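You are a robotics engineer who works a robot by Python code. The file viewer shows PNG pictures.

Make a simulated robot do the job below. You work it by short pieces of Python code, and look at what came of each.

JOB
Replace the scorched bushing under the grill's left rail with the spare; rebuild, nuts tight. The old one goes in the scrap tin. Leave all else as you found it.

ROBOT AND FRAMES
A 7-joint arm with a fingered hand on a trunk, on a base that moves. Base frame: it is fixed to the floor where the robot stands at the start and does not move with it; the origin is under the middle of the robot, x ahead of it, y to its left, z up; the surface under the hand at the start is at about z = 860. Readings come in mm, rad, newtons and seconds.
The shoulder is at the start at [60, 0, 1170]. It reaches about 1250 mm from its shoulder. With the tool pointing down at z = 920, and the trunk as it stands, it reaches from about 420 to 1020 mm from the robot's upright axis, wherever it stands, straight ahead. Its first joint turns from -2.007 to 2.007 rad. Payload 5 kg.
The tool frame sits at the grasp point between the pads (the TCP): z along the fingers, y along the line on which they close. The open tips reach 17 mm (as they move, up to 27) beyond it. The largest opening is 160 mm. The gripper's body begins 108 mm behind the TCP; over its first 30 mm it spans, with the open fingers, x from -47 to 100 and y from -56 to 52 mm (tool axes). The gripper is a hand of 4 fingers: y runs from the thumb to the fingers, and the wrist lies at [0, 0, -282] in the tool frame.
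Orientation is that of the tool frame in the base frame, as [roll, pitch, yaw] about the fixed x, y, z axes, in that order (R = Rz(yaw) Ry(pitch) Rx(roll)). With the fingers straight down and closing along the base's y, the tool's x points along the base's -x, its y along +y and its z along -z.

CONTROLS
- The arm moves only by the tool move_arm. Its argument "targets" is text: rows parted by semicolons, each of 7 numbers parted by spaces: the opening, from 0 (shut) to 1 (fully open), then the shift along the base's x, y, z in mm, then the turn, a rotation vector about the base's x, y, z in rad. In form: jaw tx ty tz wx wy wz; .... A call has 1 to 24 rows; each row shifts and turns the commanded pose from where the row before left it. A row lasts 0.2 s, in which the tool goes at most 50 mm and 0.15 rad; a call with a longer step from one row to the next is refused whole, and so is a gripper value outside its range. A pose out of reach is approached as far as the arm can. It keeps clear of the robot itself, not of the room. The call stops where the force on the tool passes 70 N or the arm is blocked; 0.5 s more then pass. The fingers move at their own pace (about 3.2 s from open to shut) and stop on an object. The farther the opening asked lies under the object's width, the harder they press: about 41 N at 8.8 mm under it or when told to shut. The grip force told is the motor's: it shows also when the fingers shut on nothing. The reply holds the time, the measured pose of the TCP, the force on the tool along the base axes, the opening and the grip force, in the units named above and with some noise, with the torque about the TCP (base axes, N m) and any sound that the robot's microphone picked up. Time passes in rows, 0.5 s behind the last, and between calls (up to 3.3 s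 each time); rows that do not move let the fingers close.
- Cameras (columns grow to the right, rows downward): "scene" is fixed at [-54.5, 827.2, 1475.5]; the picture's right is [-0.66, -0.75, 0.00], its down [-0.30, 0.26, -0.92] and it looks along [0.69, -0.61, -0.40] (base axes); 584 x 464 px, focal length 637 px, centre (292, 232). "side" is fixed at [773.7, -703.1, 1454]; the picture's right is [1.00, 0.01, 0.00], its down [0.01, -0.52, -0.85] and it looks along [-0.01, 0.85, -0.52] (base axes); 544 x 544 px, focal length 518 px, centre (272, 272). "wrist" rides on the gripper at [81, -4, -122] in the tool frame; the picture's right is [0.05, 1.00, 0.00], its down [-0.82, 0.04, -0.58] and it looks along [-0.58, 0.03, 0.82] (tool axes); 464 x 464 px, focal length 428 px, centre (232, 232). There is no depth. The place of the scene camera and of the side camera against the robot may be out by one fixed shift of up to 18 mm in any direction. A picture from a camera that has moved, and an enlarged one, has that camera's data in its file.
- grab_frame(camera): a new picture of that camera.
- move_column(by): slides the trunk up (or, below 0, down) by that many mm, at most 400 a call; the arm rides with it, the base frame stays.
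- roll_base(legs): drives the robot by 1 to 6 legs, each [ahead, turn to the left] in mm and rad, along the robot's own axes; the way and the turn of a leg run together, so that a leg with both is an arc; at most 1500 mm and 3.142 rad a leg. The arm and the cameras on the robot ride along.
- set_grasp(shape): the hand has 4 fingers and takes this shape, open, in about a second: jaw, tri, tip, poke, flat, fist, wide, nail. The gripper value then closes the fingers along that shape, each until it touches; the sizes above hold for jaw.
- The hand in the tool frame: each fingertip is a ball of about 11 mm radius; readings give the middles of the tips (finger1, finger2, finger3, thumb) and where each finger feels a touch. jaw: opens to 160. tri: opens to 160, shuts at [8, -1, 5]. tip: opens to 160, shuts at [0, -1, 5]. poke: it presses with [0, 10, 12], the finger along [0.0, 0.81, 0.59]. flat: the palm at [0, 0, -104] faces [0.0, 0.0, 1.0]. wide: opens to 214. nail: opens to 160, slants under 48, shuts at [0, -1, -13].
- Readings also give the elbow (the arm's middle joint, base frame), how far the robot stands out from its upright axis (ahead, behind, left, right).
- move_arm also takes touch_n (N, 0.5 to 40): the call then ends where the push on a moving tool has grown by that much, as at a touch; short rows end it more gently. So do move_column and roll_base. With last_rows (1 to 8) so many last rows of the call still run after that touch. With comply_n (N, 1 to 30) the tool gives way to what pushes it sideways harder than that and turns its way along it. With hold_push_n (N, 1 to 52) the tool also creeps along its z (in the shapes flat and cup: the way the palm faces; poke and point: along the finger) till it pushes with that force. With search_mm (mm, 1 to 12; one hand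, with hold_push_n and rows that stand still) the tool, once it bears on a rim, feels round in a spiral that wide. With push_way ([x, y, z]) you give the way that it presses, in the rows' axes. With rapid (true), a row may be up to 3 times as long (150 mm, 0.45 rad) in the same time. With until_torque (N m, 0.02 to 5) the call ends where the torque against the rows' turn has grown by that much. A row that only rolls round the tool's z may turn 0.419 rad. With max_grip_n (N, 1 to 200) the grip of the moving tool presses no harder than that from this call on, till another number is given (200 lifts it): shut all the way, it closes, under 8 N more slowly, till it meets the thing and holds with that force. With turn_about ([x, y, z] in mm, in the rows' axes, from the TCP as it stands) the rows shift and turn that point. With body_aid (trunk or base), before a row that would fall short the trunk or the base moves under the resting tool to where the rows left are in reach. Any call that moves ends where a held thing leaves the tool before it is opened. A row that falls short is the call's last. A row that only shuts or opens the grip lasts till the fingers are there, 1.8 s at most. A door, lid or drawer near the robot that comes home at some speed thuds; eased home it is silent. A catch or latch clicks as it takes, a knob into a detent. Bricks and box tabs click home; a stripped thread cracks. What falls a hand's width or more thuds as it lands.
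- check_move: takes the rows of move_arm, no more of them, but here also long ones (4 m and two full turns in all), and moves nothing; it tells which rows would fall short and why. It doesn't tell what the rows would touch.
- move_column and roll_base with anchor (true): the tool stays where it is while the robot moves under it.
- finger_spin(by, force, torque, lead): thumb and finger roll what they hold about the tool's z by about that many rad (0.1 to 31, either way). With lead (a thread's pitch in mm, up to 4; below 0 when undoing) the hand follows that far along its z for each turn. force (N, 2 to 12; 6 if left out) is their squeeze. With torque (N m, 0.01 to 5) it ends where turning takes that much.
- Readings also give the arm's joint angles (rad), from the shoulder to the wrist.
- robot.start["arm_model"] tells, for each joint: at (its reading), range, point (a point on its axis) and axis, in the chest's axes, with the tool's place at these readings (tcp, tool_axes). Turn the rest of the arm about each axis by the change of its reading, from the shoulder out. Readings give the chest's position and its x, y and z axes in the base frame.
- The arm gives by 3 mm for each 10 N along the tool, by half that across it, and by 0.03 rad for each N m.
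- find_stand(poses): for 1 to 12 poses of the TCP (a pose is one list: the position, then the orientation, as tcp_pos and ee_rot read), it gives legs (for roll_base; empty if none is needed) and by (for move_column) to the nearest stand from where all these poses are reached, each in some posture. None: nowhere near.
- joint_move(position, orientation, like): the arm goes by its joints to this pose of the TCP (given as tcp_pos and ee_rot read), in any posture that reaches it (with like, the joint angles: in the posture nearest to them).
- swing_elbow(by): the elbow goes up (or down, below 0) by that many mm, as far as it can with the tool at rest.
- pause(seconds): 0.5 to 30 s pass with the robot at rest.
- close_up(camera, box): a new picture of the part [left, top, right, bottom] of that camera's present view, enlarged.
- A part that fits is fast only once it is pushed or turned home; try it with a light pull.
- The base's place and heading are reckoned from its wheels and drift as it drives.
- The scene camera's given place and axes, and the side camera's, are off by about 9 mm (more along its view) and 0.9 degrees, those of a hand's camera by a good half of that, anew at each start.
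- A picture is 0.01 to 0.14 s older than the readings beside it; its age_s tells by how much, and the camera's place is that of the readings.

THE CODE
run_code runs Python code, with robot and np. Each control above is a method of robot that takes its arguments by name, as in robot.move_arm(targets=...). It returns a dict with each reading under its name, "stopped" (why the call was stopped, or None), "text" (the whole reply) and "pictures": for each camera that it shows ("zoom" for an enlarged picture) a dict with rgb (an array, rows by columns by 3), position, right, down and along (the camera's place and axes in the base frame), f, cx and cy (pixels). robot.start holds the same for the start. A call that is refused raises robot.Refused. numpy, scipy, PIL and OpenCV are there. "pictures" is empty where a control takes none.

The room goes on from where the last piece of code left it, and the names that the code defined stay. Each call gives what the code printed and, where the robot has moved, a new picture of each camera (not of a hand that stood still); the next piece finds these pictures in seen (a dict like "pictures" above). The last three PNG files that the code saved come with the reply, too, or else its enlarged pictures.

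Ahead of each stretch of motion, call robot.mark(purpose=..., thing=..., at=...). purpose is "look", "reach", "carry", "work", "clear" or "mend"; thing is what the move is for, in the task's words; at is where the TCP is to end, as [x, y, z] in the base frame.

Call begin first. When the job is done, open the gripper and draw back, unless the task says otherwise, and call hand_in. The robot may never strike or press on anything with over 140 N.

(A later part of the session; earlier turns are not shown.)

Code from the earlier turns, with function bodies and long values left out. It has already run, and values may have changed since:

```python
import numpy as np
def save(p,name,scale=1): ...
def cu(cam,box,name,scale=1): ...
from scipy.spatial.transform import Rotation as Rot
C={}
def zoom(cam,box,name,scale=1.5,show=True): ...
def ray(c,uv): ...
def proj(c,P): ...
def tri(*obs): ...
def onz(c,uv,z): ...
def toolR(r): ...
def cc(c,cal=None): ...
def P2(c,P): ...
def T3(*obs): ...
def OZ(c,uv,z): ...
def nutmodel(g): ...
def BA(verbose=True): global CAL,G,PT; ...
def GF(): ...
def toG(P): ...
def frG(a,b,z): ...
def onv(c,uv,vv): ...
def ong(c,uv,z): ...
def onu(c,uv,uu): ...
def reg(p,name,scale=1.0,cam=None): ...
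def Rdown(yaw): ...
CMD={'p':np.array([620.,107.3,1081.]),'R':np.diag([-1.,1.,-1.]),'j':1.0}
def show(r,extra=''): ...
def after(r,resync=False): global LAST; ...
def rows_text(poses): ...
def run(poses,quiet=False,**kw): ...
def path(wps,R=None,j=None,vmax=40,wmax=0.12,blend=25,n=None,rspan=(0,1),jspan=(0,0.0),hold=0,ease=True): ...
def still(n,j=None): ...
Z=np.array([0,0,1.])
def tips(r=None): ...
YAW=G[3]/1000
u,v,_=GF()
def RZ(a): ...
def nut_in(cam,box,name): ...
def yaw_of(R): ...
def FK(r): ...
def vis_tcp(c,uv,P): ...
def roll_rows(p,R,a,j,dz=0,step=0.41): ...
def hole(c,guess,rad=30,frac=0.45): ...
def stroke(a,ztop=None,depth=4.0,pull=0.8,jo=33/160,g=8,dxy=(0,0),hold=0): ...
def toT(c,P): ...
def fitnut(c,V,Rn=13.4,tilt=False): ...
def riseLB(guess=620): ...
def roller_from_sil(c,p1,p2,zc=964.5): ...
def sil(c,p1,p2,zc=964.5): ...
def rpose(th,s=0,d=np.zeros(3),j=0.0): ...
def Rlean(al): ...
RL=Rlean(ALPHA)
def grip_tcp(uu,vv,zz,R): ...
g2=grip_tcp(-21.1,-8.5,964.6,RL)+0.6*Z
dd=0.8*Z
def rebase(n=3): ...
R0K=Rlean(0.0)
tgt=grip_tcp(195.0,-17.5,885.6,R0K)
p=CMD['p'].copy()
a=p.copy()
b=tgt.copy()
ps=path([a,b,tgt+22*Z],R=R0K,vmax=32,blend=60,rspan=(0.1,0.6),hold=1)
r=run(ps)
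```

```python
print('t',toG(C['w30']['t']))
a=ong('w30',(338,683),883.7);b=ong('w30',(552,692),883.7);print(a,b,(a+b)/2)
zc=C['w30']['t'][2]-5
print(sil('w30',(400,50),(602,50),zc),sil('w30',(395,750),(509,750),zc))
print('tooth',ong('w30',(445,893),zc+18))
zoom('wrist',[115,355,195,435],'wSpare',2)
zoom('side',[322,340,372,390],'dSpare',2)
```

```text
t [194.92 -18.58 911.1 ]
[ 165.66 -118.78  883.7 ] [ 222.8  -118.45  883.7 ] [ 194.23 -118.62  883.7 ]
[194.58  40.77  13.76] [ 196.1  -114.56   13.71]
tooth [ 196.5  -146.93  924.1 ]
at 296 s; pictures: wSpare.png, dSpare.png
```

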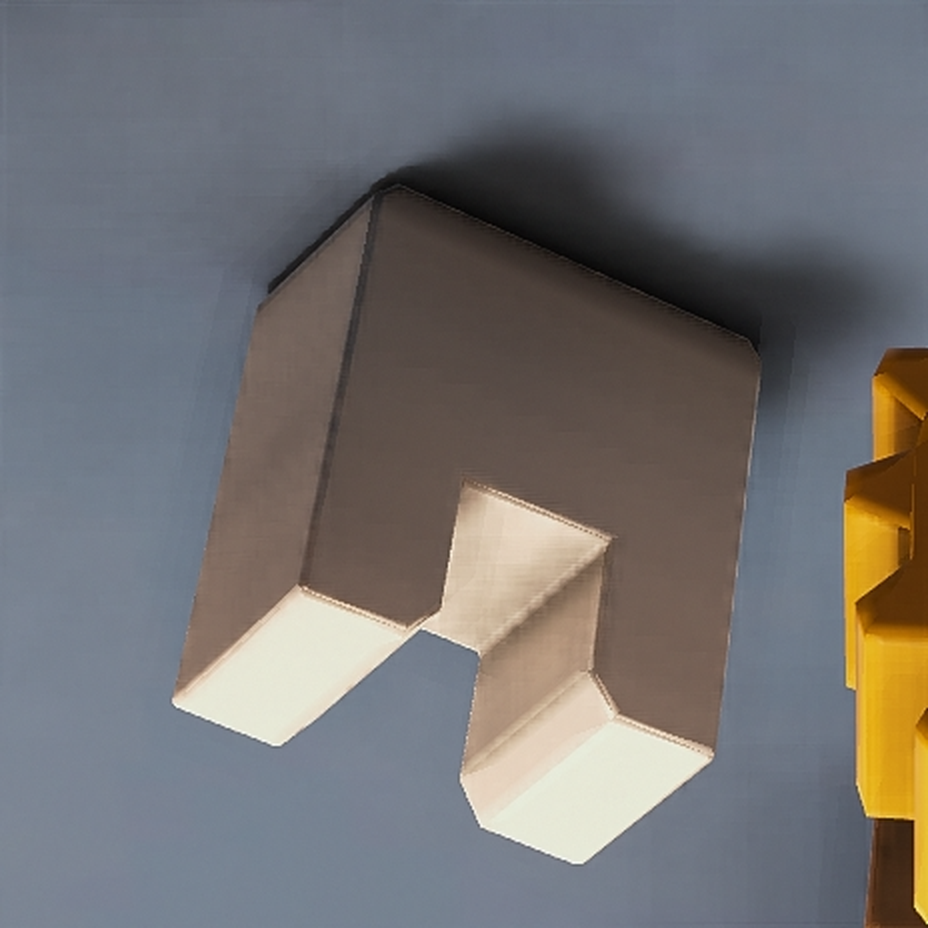

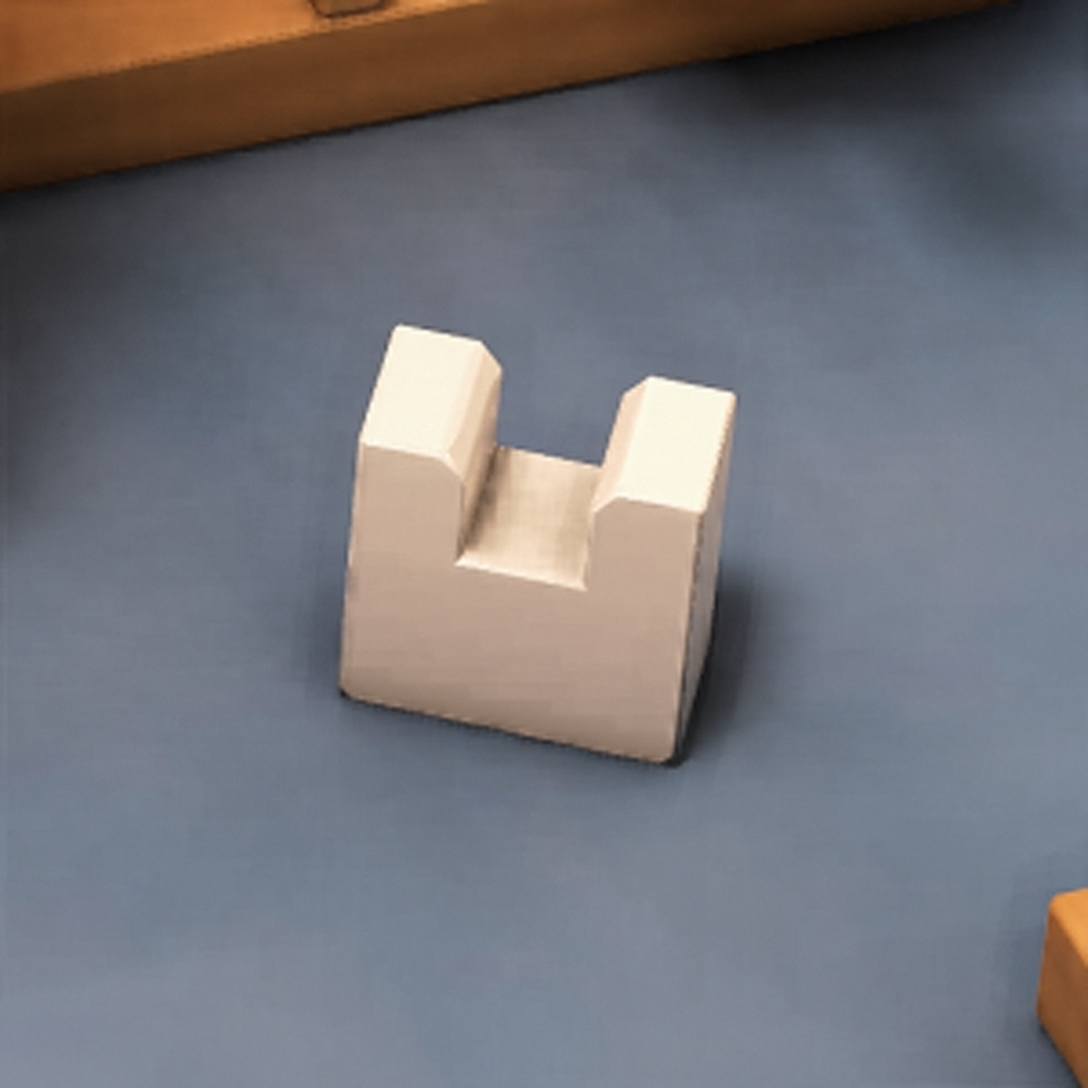

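```python
cs=[T3(('wSpare',a),('dSpare',b)) for a,b in [((302,586),(399,325)),((713,756),(736,393)),((581,864),(700,513)),((173,703),(361,441))]]
for c_ in cs: print(c_)
SP=np.array([c_[0] for c_ in cs]);SPC=SP.mean(0);d=(SP[1]+SP[2]-SP[0]-SP[3])/2;SPY=np.arctan2(d[1],d[0]);print(SPC,SPY,np.linalg.norm(d),np.linalg.norm((SP[0]+SP[1]-SP[2]-SP[3])/2))
print('slot floor',T3(('wSpare',(464,481)),('dSpare',(499,447))),'bottom',onz(cc('dSpare'),(668,765),859.5))
Rq=RZ(-0.007)@R0K
q=CMD['p']-1.0*u;q[2]=900
q2=q.copy();q2[2]=885
sv=dict(CMD);ps=path([q],R=Rq,n=3,ease=False);CMD['p']=q;CMD['R']=Rq;ps+=path([q2],n=9,ease=False);CMD.update(sv)
r=run(ps,touch_n=4)
CMD['R']=Rq
print(r.get('touch'))
zoom('side',[300,240,420,360],'d18',2)
```

```text
(array([873.07, -40.84, 884.6 ]), [0.05380789412605672, 0.05380789412633953])
(array([897.57, -48.44, 884.67]), [0.075112129649639, 0.0751121296496714])
(array([893.46, -61.64, 884.47]), [0.3171867915573247, 0.31718679155753604])
(array([868.97, -54.03, 884.55]), [0.14945891411209256, 0.14945891411225048])
[883.26 -51.24 884.57] -0.3009897972883286 25.65135120696247 13.814605800686282
slot floor (array([880.99, -43.52, 874.94]), [0.005708810701238936, 0.0057088107011646315]) bottom [892.83 -61.59 859.5 ]
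t=298.6 stop=stopped in row 12: the force on the tool changed by as much as was asked; the commanded pose now lies on the row's line, as far along as the tool got tcp=[872.2 126.2 888.5] G=[194.37 -17.27 888.5 ] cmd-err=[0.29 0.33 3.5 ] roterr(mrad)=[-2.65  1.93  2.68] F=[-0.5, -0.7, -1.4] M=[-0.02, 0.01, -0.01] gap=22.9 grip=25.1 
[[29.8, 12.3, 6.4], [0.1, 13.4, 4.3], [-29.9, 14.2, 5.1], [-0.2, -12.3, 4.0]]
at 299 s; pictures: scene, wrist, side, d18.png
```

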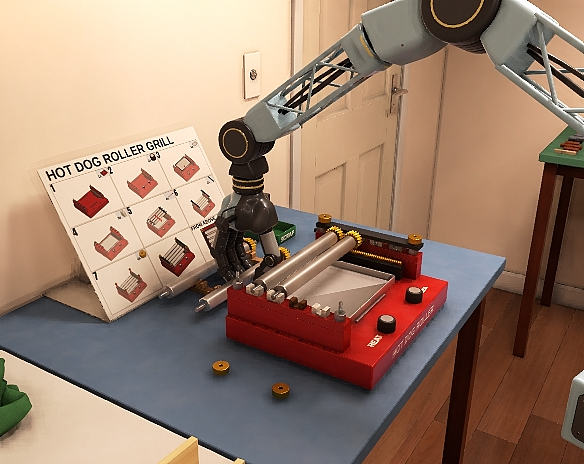

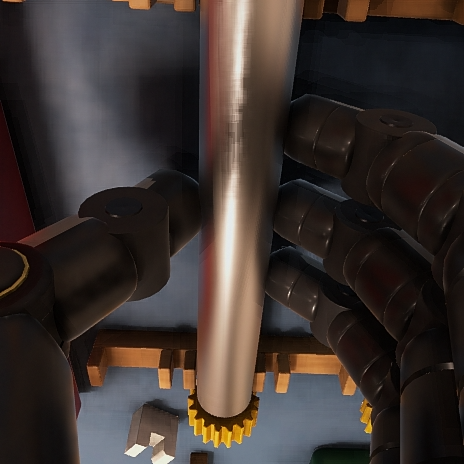

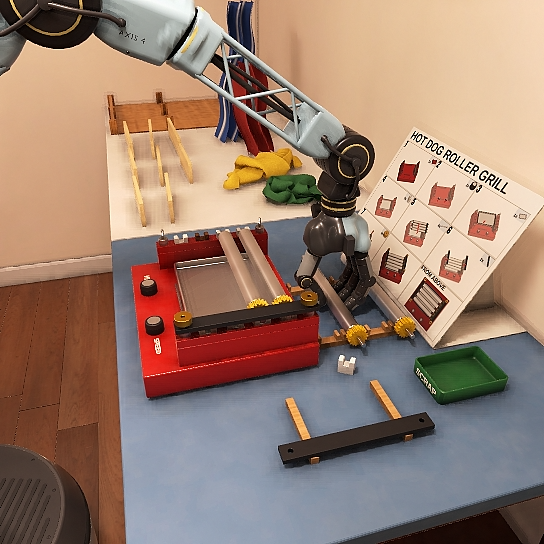

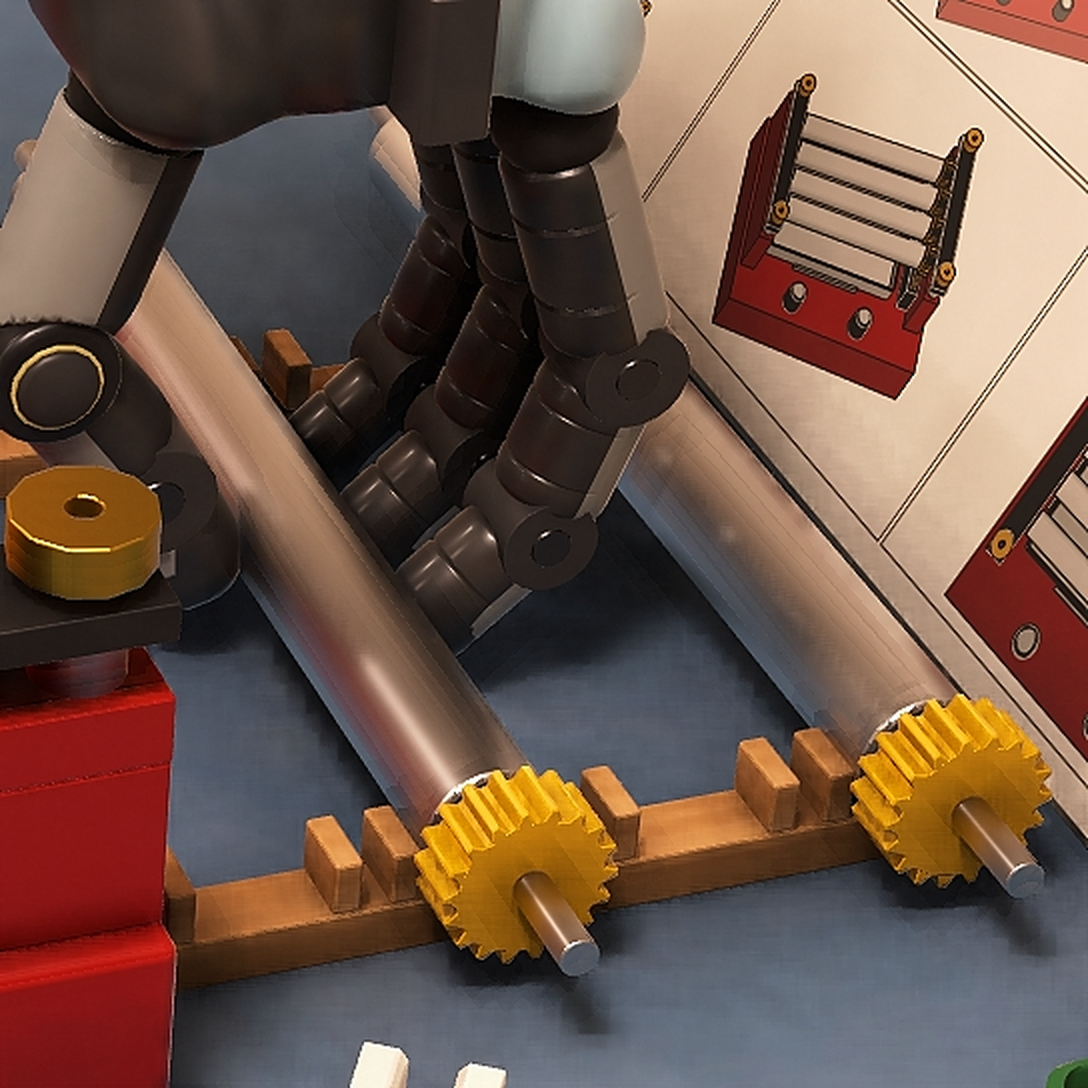

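```python
R2PARK=(CMD['p'].copy(),CMD['R'].copy())
zoom('wrist',[0,0,464,464],'wR2park',2,show=False)
robot.mark(purpose='clear',thing="roller over the scorched bushing",at=(CMD['p']+35*Z).round(1).tolist())
p=CMD['p'].copy();R=CMD['R']
r=run([(p-0.4*Z,R,0.0),(p-0.4*Z,R,35/160),(p+4*Z,R,35/160),(p+15*Z,R,35/160),(p+36*Z,R,35/160)])
tgt=frG(-21.1,150.5,974.3)
robot.mark(purpose='reach',thing="scorched bushing",at=tgt.round(1).tolist())
p=CMD['p'].copy();a=p.copy();a[2]=1055;b=tgt.copy();b[2]=1055
ps=path([a,b],R=Rdown(YAW),j=80/160,vmax=34,wmax=0.145,blend=60,rspan=(0.2,1.0),jspan=(0.3,1.0));print(len(ps))
r=run(ps)
r=after(robot.set_grasp(shape='tip'));CMD['j']=1.0
r=run(path([tgt+24*Z],j=26/160,n=14,hold=1))
print(r['fingertips'])
zoom('wrist',[130,80,330,280],'w31',2.3)
zoom('scene',[255,255,345,326],'s14',2)
```

```text
t=300.8 stop=None tcp=[873.2 128.2 924. ] G=[195.9  -15.64 924.  ] cmd-err=[ 1.   2.  -0.5] roterr(mrad)=[-0.17  0.57  4.68] F=[0.7, -0.3, -0.5] M=[-0.02, 0.0, 0.0] gap=36.0 grip=0.2 
16
t=304.4 stop=None tcp=[ 617.3  224.  1055.1] G=[ -21.83  149.45 1055.1 ] cmd-err=[-0.4  -1.21  0.1 ] roterr(mrad)=[ 0.77 -8.12  1.06] F=[-0.2, 1.3, 0.2] M=[0.02, 0.0, -0.02] gap=78.5 grip=0.1 
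t=308.8 stop=None tcp=[616.8 226.2 999.4] G=[-21.68 151.7  999.4 ] cmd-err=[-0.9   0.99  1.1 ] roterr(mrad)=[-1.05 -5.53 -0.94] F=[0.1, 0.1, 0.3] M=[0.0, 0.0, 0.03] gap=27.4 grip=0.0 
[[30.4, 123.6, -14.7], [0.7, 24.1, 5.4], [-29.5, 120.1, -11.9], [0.6, -26.4, 4.2]]
at 309 s; pictures: scene, wrist, side, w31.png, s14.png
```

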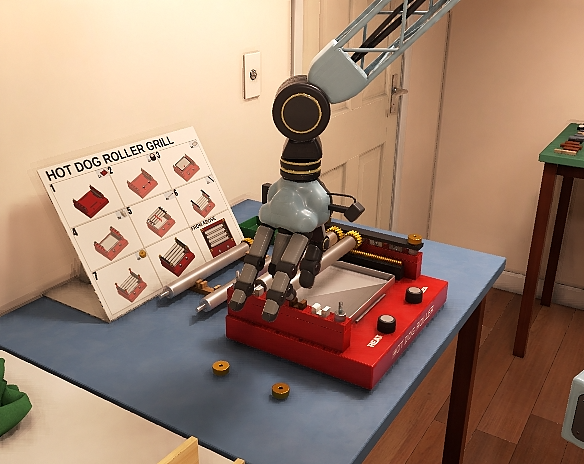

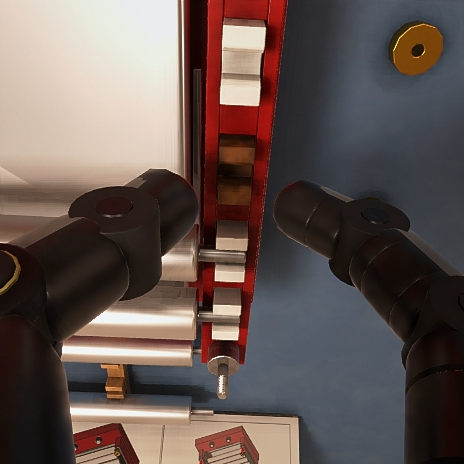

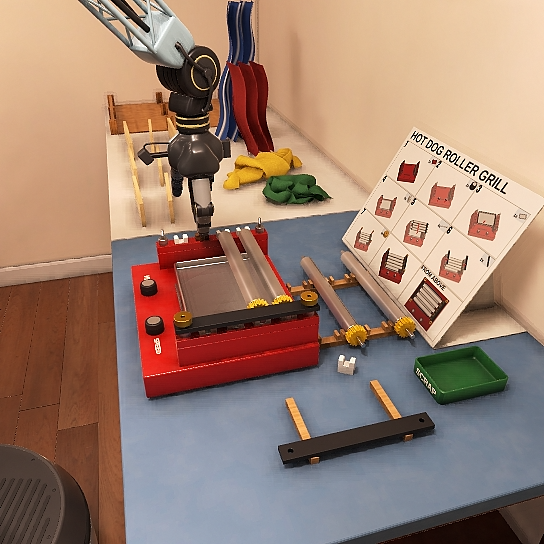

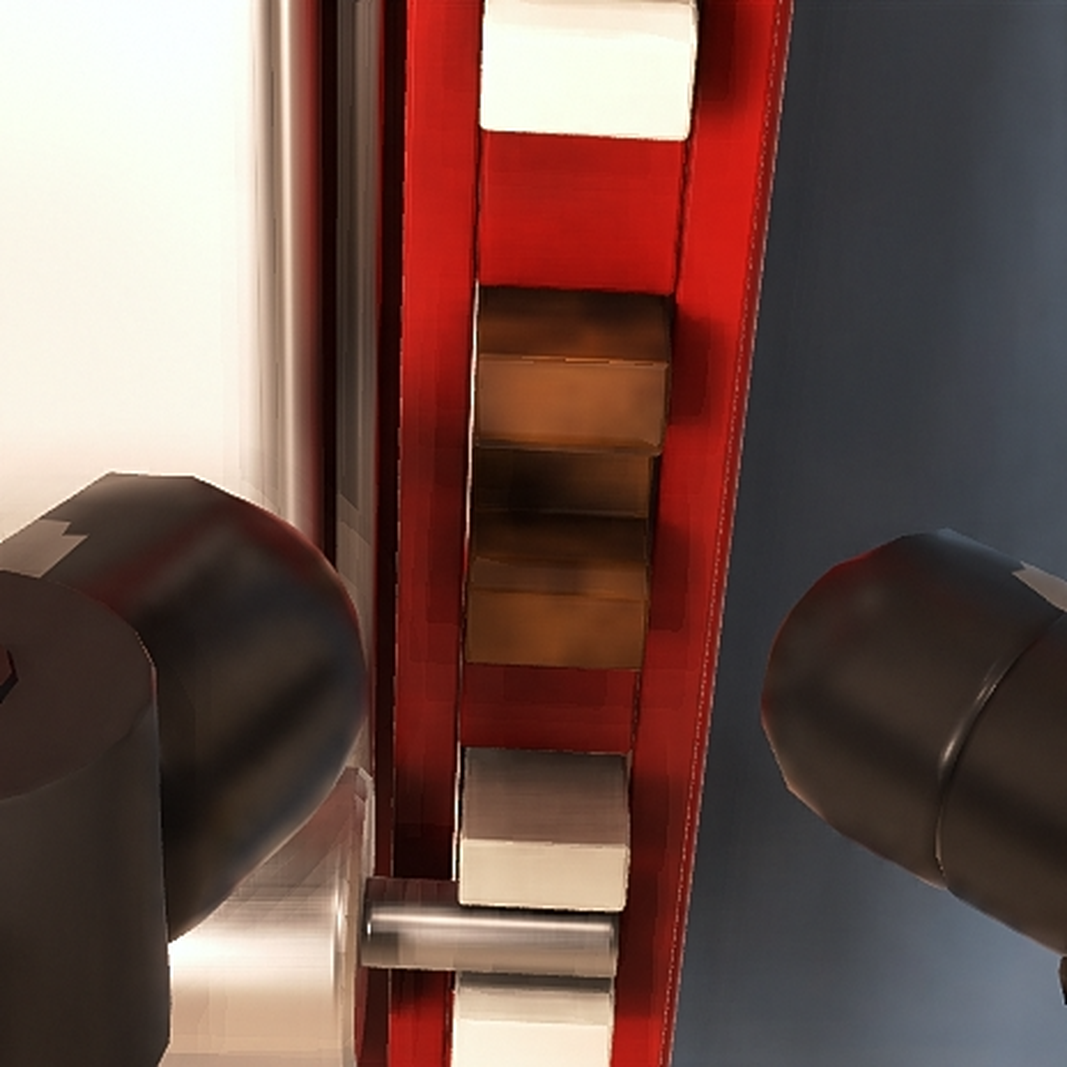

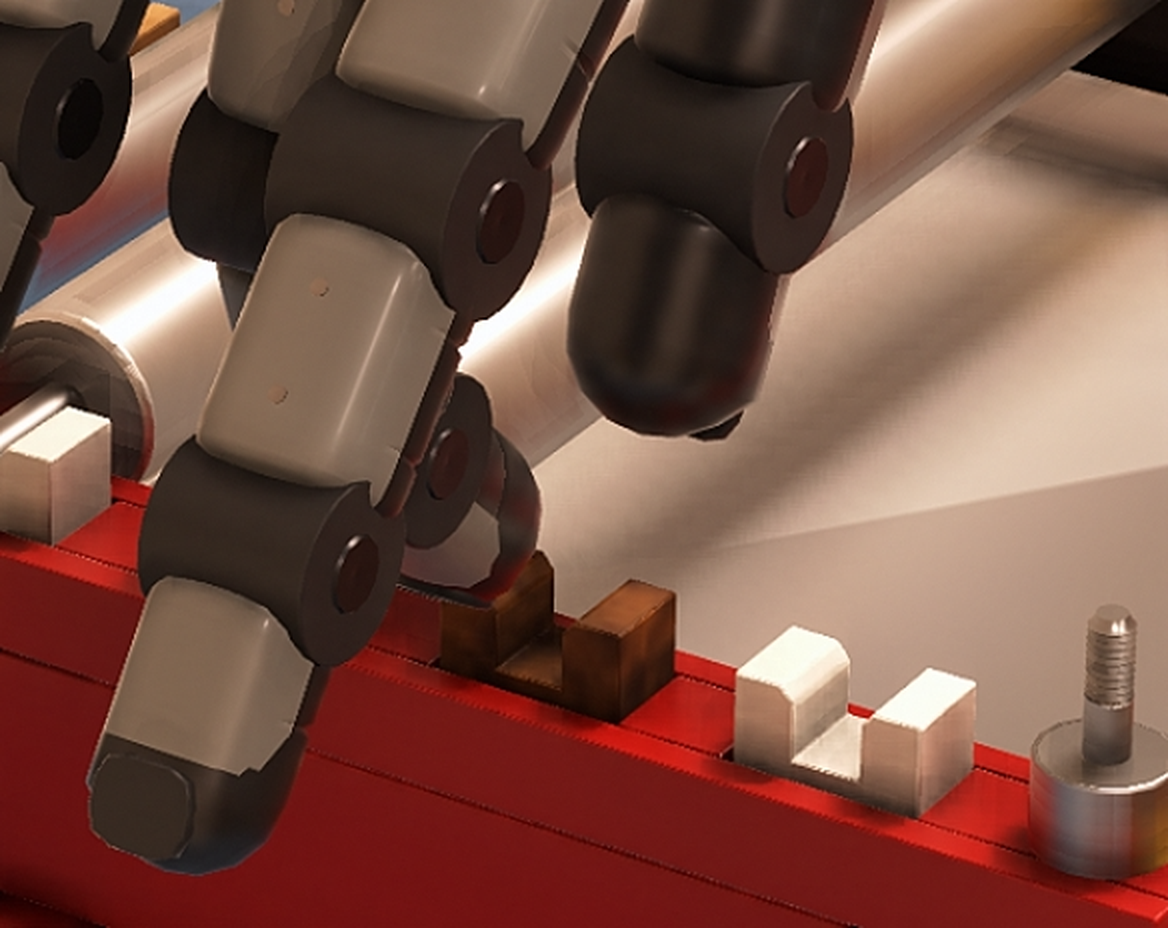

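```python
pc=[((478,356),(675,592)),((669,363),(619,638)),((643,669),(443,581)),((467,661),(502,540))]
print('top by scene', [T3(('w31',a),('s12' if i>=2 else 's14',b)) for i,(a,b) in enumerate(pc[:2])])
for z in(970.3,971):
    P=np.array([ong('w31',a,z) for a,b in pc]);print(z,P,P.mean(0),toG(C['w31']['t']),toT('w31',frG(*P.mean(0))))
print(onv('s14',(619,638),157.4),onv('s14',(619,722),157.4),onv('s14',(918,720),157.4))
print('wall',[ong('w31',p,958.4) for p in[(403,100),(398,500),(780,100),(730,500),(476,280),(676,290)]])
```

```text
top by scene [(array([606.98, 215.48, 971.45]), [0.6653868495025935, 0.6653868495027182]), (array([602.88, 228.51, 971.37]), [0.6289750552688155, 0.6289750552687786])]
970.3 [[-32.93 144.41 970.3 ]
 [-33.19 158.17 970.3 ]
 [ -7.16 158.41 970.3 ]
 [ -7.08 144.55 970.3 ]] [-20.09 151.38 970.3 ] [-20.93 151.7  999.22] [-0.69 -0.25 28.92]
971 [[-33.25 144.41 971.  ]
 [-33.51 158.11 971.  ]
 [ -7.6  158.35 971.  ]
 [ -7.51 144.56 971.  ]] [-20.47 151.36 971.  ] [-20.93 151.7  999.22] [-0.32 -0.28 28.22]
[-34.69 157.4  970.88] [-34.94 157.4  959.21] [-76.58 157.4  972.42]
wall [array([-47.15, 138.06, 958.4 ]), array([-14.59, 138.3 , 958.4 ]), array([-48.73, 165.31, 958.4 ]), array([-16.18, 165.06, 958.4 ]), array([-33.7 , 143.87, 958.4 ]), array([-33.79, 159.1 , 958.4 ])]
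at 309 s; pictures: none, as the robot has not moved
```

```python
q=CMD['p']+0.4*u-0.1*v-24.4*Z
r=run(path([q],j=20/160,n=6,hold=1)+[(q,CMD['R'],0.0)]*4,max_grip_n=12)
print(r['fingertips'],r.get('touch'),r.get('mean force'))
BSEAT=CMD['p'].copy()
zoom('wrist',[130,120,330,320],'wBseat',2.3)
robot.mark(purpose='carry',thing="scorched bushing",at=[1045,-78,891])
r=run(path([q+24*Z],n=8,ease=False,hold=2),touch_n=6)
print(r['fingertips'],r.get('touch'),r.get('mean force'))
zoom('wrist',[130,80,330,280],'wBup',2.3)
zoom('side',[165,195,245,275],'dBup',2)
zoom('scene',[255,255,345,326],'sBup',2,show=False)
```

```text
t=312.3 stop=None tcp=[617.4 224.7 976.3] G=[-21.53 150.09 976.3 ] cmd-err=[-0.71 -0.53  2.4 ] roterr(mrad)=[ 0.87 -4.96  1.07] F=[-1.0, 1.8, 1.8] M=[0.03, 0.0, 0.0] gap=9.8 grip=12.2 
[[30.2, 100.8, 2.6], [-0.8, 14.8, 6.2], [-29.5, 100.0, 2.4], [-0.7, -15.0, 3.7]] [None, [-1.7, 9.3, 7.3], None, [-0.2, -6.4, 5.8]] [-0.28, 0.33, 0.65]
t=314.5 stop=None tcp=[618.7 226.  998.6] G=[-19.92 150.97 998.6 ] cmd-err=[0.59 0.77 0.7 ] roterr(mrad)=[-1.05 -5.53 -0.94] F=[-0.3, -0.9, 0.0] M=[0.02, -0.02, 0.01] gap=8.7 grip=5.6 
[[29.9, 95.9, 4.0], [-0.8, 14.8, 6.2], [-30.1, 97.6, 4.5], [-0.3, -15.5, 3.8]] [None, [-2.2, 7.5, 6.2], None, [-1.0, -6.5, 4.7]] [0.07, -0.6, -0.05]
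at 315 s; pictures: scene, wrist, side, wBseat.png, wBup.png, dBup.png
```

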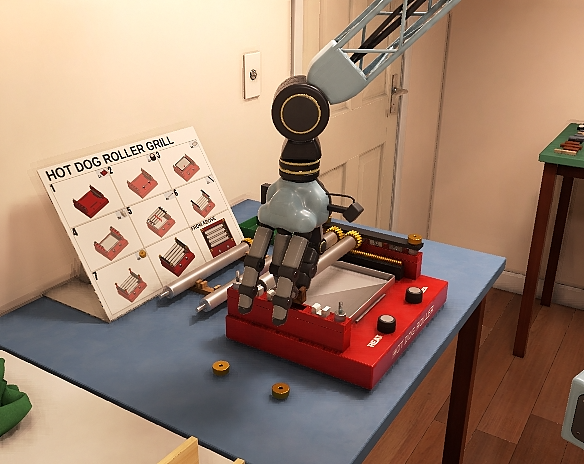

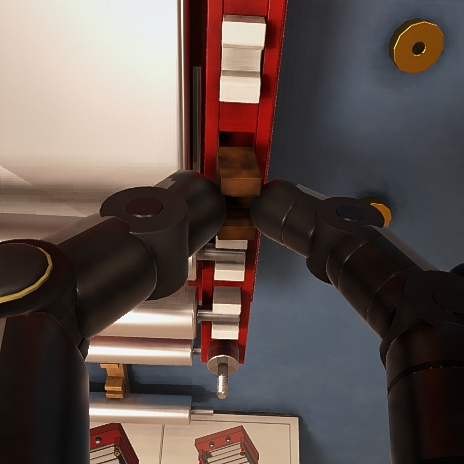

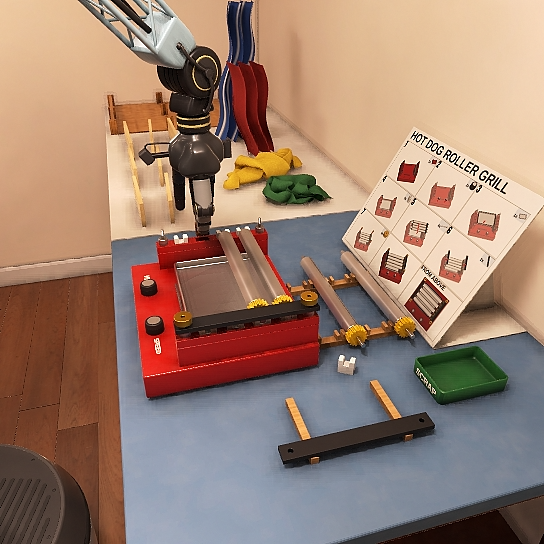

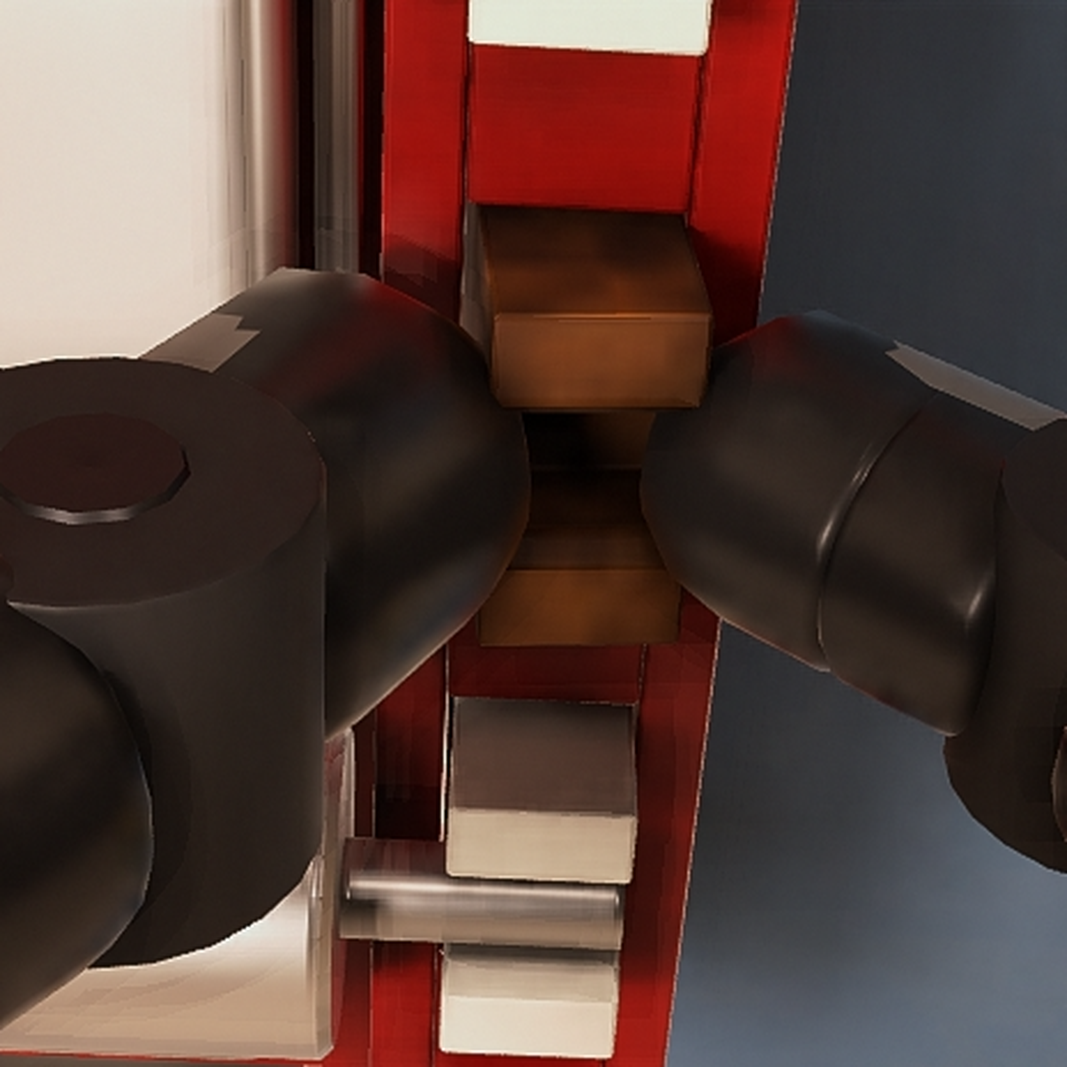

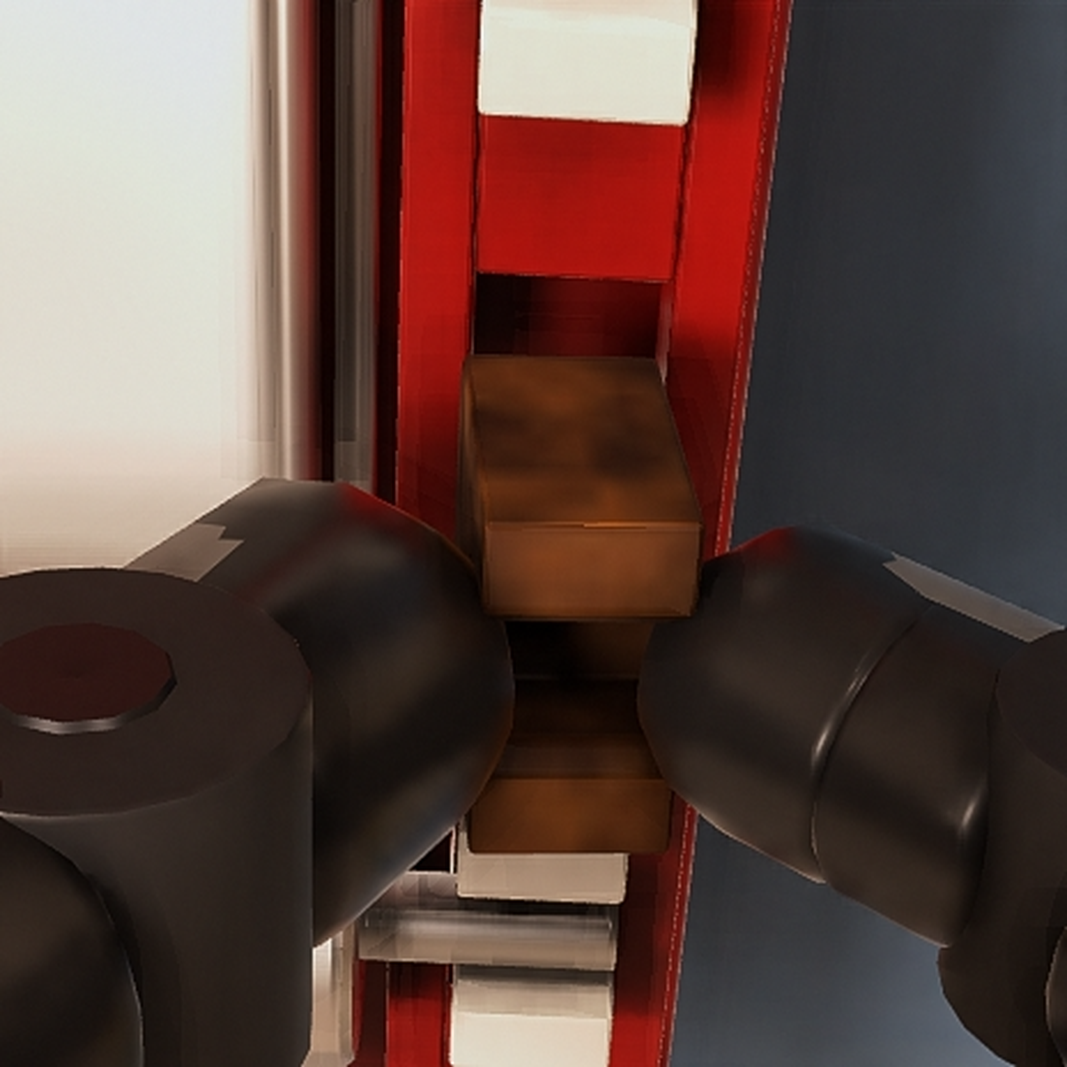

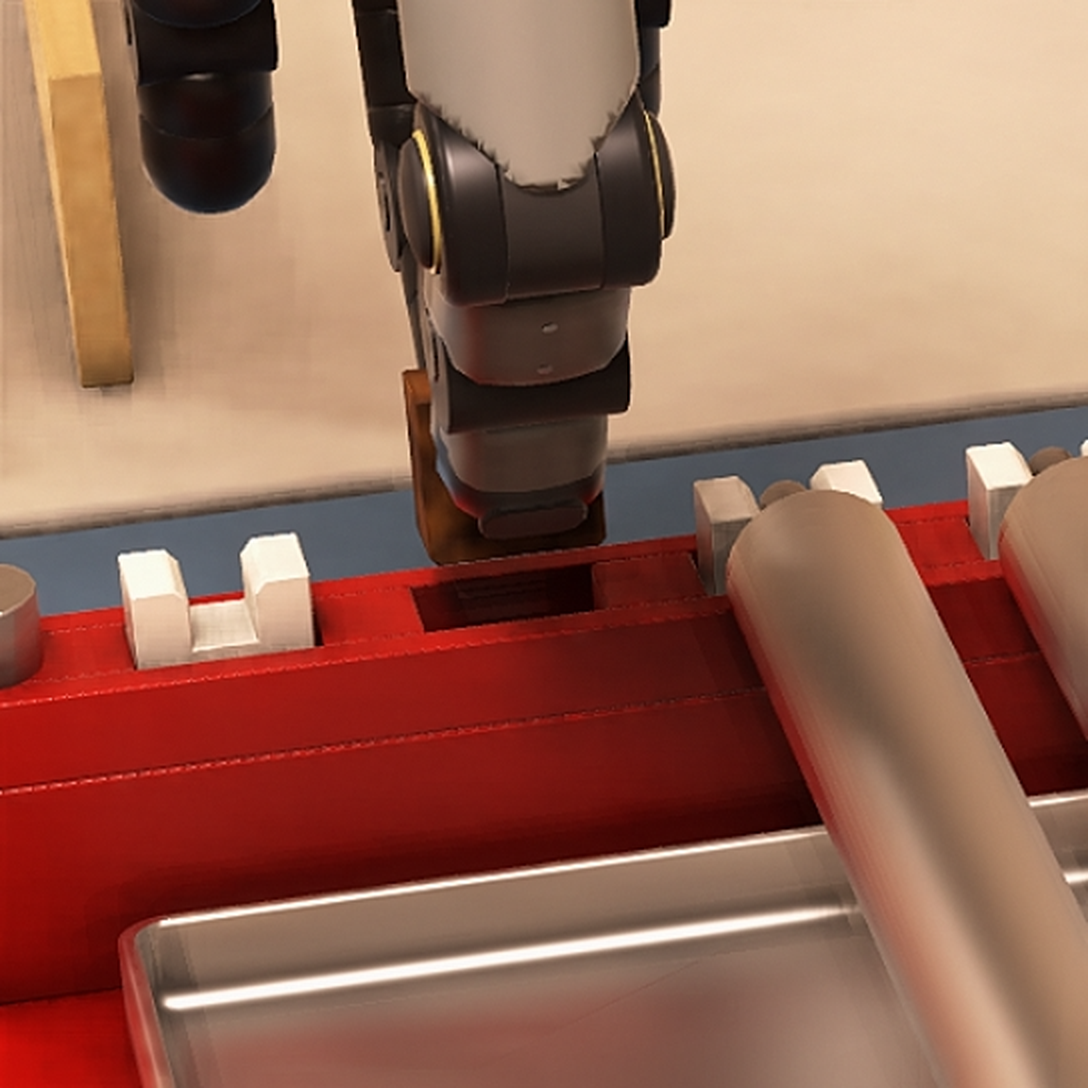

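```python
RT=Rot.from_rotvec(-v*np.radians(10)).as_matrix()@Rdown(YAW-np.pi)
tgt=frG(294,-260,892)
robot.mark(purpose='carry',thing="scorched bushing",at=tgt.round(1).tolist())
def path_yaw(wps,dyaw,Rend,n,rspan=(0,1),**kw):
    """like path, for turns of any size about the vertical, with the rest of the turn blended in"""
    ps=path(wps,n=n,**kw);R0_=CMD['R'];rest=Rot.from_matrix(Rend@(RZ(dyaw)@R0_).T).as_rotvec();out=[]
    for i,(q,S,j) in enumerate(ps):
        a=np.clip(((i+1)/n-rspan[0])/(rspan[1]-rspan[0]),0,1)
        out.append((q,Rot.from_rotvec(rest*a).as_matrix()@RZ(dyaw*a)@R0_,j))
    p,Rr=CMD['p'],CMD['R'];mx=0;mw=0
    for q,S,_ in out: mx=max(mx,np.linalg.norm(q-p));mw=max(mw,Rot.from_matrix(S@Rr.T).magnitude());p,Rr=q,S
    print('max step',mx,mw)
    return out
p=CMD['p'].copy();a=p.copy();a[2]=1055;b=tgt-12*u;b[2]=1055
ps=path_yaw([a,b,tgt+45*Z-4*u],-np.pi,RT,24,rspan=(0.04,0.95),blend=80)
print([toG(q[0]).round(0).tolist() for q in ps])
sv=dict(CMD)
print(robot.check_move(targets=rows_text(ps[:23]+[(tgt,RT,0.0)]))['text'])
```

```text
max step 29.016840234091326 0.14406724842662083
[[-21.0, 150.0, 1010.0], [-20.0, 149.0, 1033.0], [-7.0, 131.0, 1049.0], [10.0, 108.0, 1054.0], [28.0, 85.0, 1055.0], [45.0, 62.0, 1055.0], [62.0, 38.0, 1055.0], [79.0, 15.0, 1055.0], [96.0, -8.0, 1055.0], [114.0, -32.0, 1055.0], [131.0, -55.0, 1055.0], [148.0, -78.0, 1055.0], [165.0, -102.0, 1055.0], [183.0, -125.0, 1055.0], [200.0, -149.0, 1055.0], [217.0, -172.0, 1055.0], [234.0, -195.0, 1055.0], [251.0, -218.0, 1053.0], [268.0, -240.0, 1043.0], [281.0, -256.0, 1023.0], [286.0, -260.0, 995.0], [288.0, -260.0, 966.0], [289.0, -260.0, 946.0], [290.0, -260.0, 937.0]]
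every row is in reach
fingertips at the last pose, as now bent (base frame): [[1093.0, -161.0, 894.0], [1042.0, -91.0, 887.0], [1037.0, -178.0, 884.0], [1033.0, -62.0, 889.0]]
at 315 s; pictures: scene, wrist, side
```

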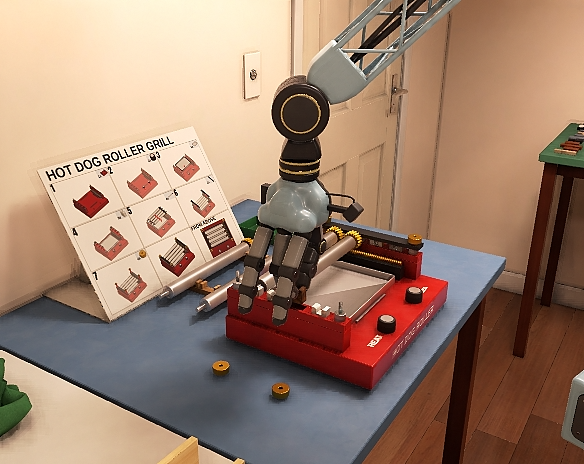

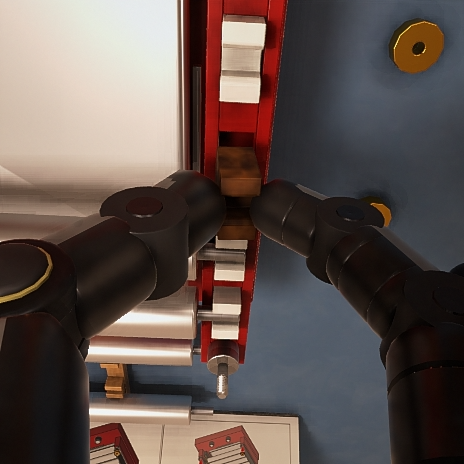

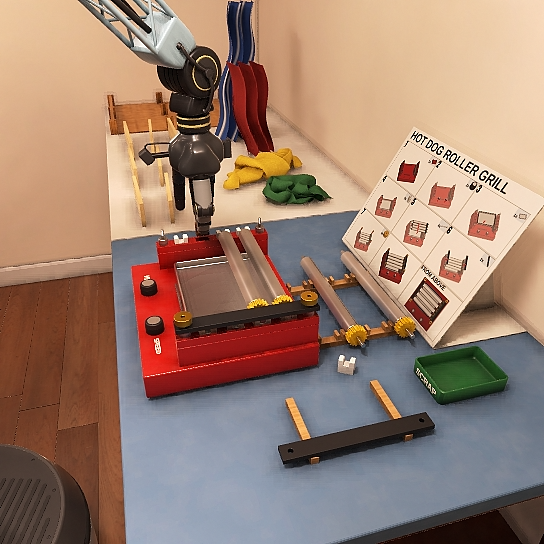

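```python
r=run(ps)
print(r['fingertips'],r.get('touch'),r['joint angles'])
zoom('side',[390,290,530,430],'d19',2)
```

```text
t=319.8 stop=None tcp=[1033.5  -79.9  936.1] G=[ 289.88 -260.93  936.1 ] cmd-err=[ 0.15 -0.93 -0.9 ] roterr(mrad)=[-2.6  -0.22  0.03] F=[0.2, -0.3, -0.4] M=[0.02, -0.01, -0.01] gap=7.8 grip=11.5 
[[29.6, 95.1, 5.0], [-0.8, 14.8, 6.2], [-30.1, 94.7, 3.8], [0.0, -14.9, 4.2]] [None, [-0.8, 7.5, 5.5], None, [-1.6, -6.0, 5.3]] [0.103, 1.192, 0.01, 0.693, 0.063, 1.094, 1.155]
at 320 s; pictures: scene, wrist, side, d19.png
```

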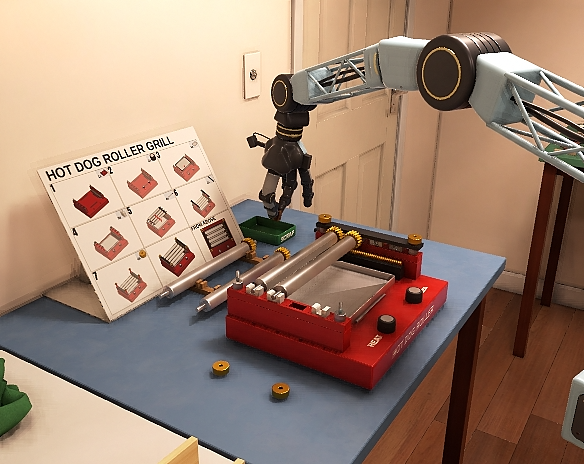

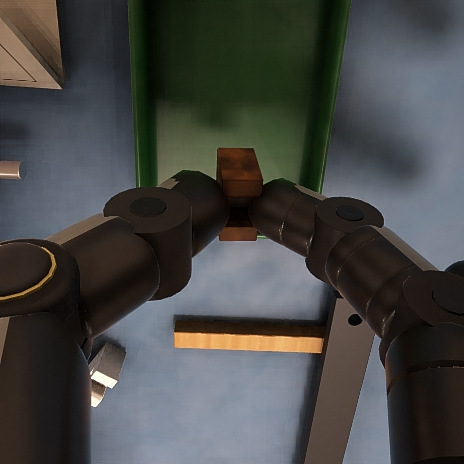

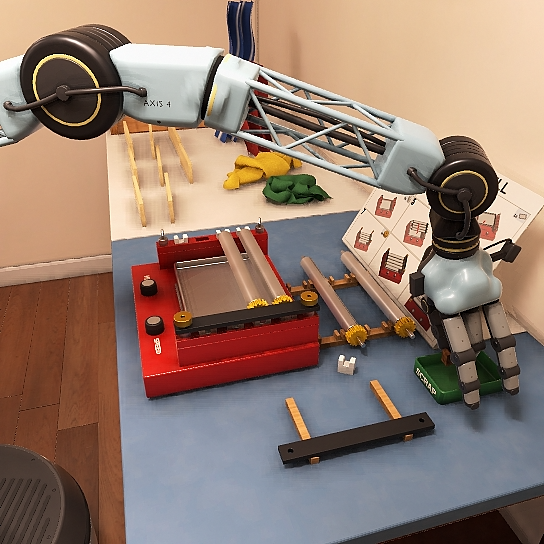

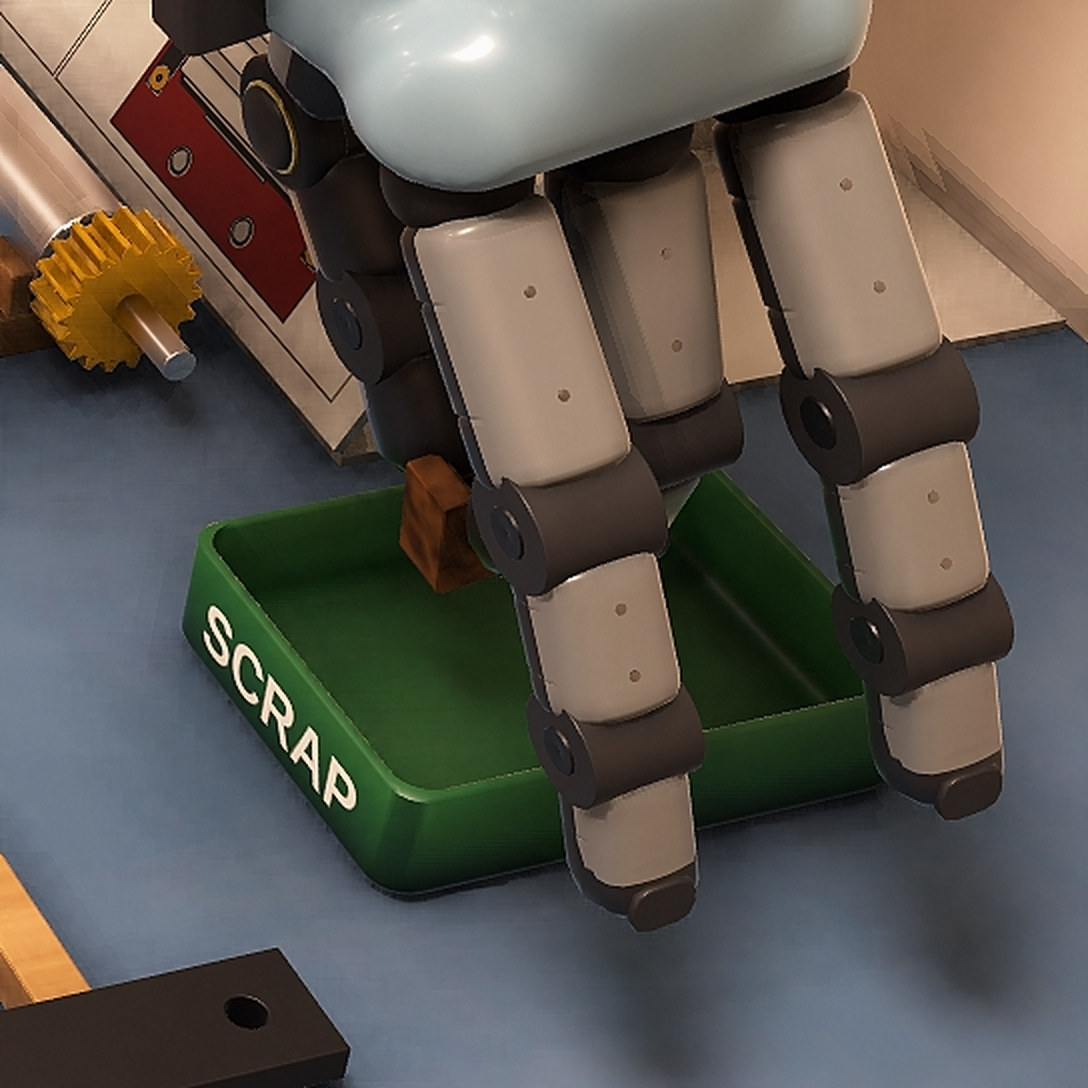

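```python
q=tgt+8*Z
sv=dict(CMD);ps=path([q],n=3,ease=False);r=run(ps,quiet=True)
r=run(path([tgt-5*Z],n=6,ease=False),touch_n=2)
CMD['R']=RT
robot.mark(purpose='clear',thing="scorched bushing",at=(CMD['p']+35*Z).round(1).tolist())
p=CMD['p'].copy()
r=run([(p,RT,24/160),(p+6*Z,RT,24/160),(p+20*Z-2*u,RT,26/160),(p+42*Z-6*u,RT,26/160)])
zoom('wrist',[130,60,330,260],'w32',2)
YS=SPY-np.pi
tgt=SPC+1.5*Z
robot.mark(purpose='reach',thing="spare bushing",at=tgt.round(1).tolist())
p=CMD['p'].copy();a=p.copy()-10*u;a[2]=965;b=tgt.copy();b[2]=965
ps=path([a,b,tgt+42*Z],R=Rdown(YS),j=26/160,vmax=28,blend=35,rspan=(0.1,0.75),hold=1)
print(len(ps),[toG(q[0]).round(0).tolist() for q in ps])
print(robot.check_move(targets=rows_text(ps))['text'])
```

```text
t=322.2 stop=stopped in row 5: the force on the tool changed by as much as was asked; the commanded pose now lies on the row's line, as far along as the tool got tcp=[1037.   -77.3  895.3] G=[ 293.97 -259.45  895.3 ] cmd-err=[-0.18  0.52  8.3 ] roterr(mrad)=[-2.6  -0.22  0.03] F=[-0.3, -0.1, 1.0] M=[0.03, 0.0, -0.02] gap=7.8 grip=12.2 
t=324.5 stop=None tcp=[1031.6  -77.2  935.9] G=[ 288.83 -257.8   935.9 ] cmd-err=[ 0.35  1.82 -1.4 ] roterr(mrad)=[-2.03 -2.14  0.02] F=[-0.1, -0.3, -0.8] M=[0.01, 0.04, -0.02] gap=24.9 grip=0.0 
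11 [[285.0, -259.0, 946.0], [274.0, -256.0, 960.0], [254.0, -246.0, 965.0], [233.0, -234.0, 965.0], [212.0, -223.0, 965.0], [192.0, -211.0, 965.0], [171.0, -200.0, 964.0], [155.0, -191.0, 952.0], [154.0, -190.0, 935.0], [154.0, -190.0, 928.0], [154.0, -190.0, 928.0]]
every row is in reach
fingertips at the last pose, as now bent (base frame): [[875.0, -179.0, 943.0], [876.0, -74.0, 922.0], [818.0, -160.0, 941.0], [891.0, -26.0, 923.0]]
at 324 s; pictures: scene, wrist, side, w32.png
```

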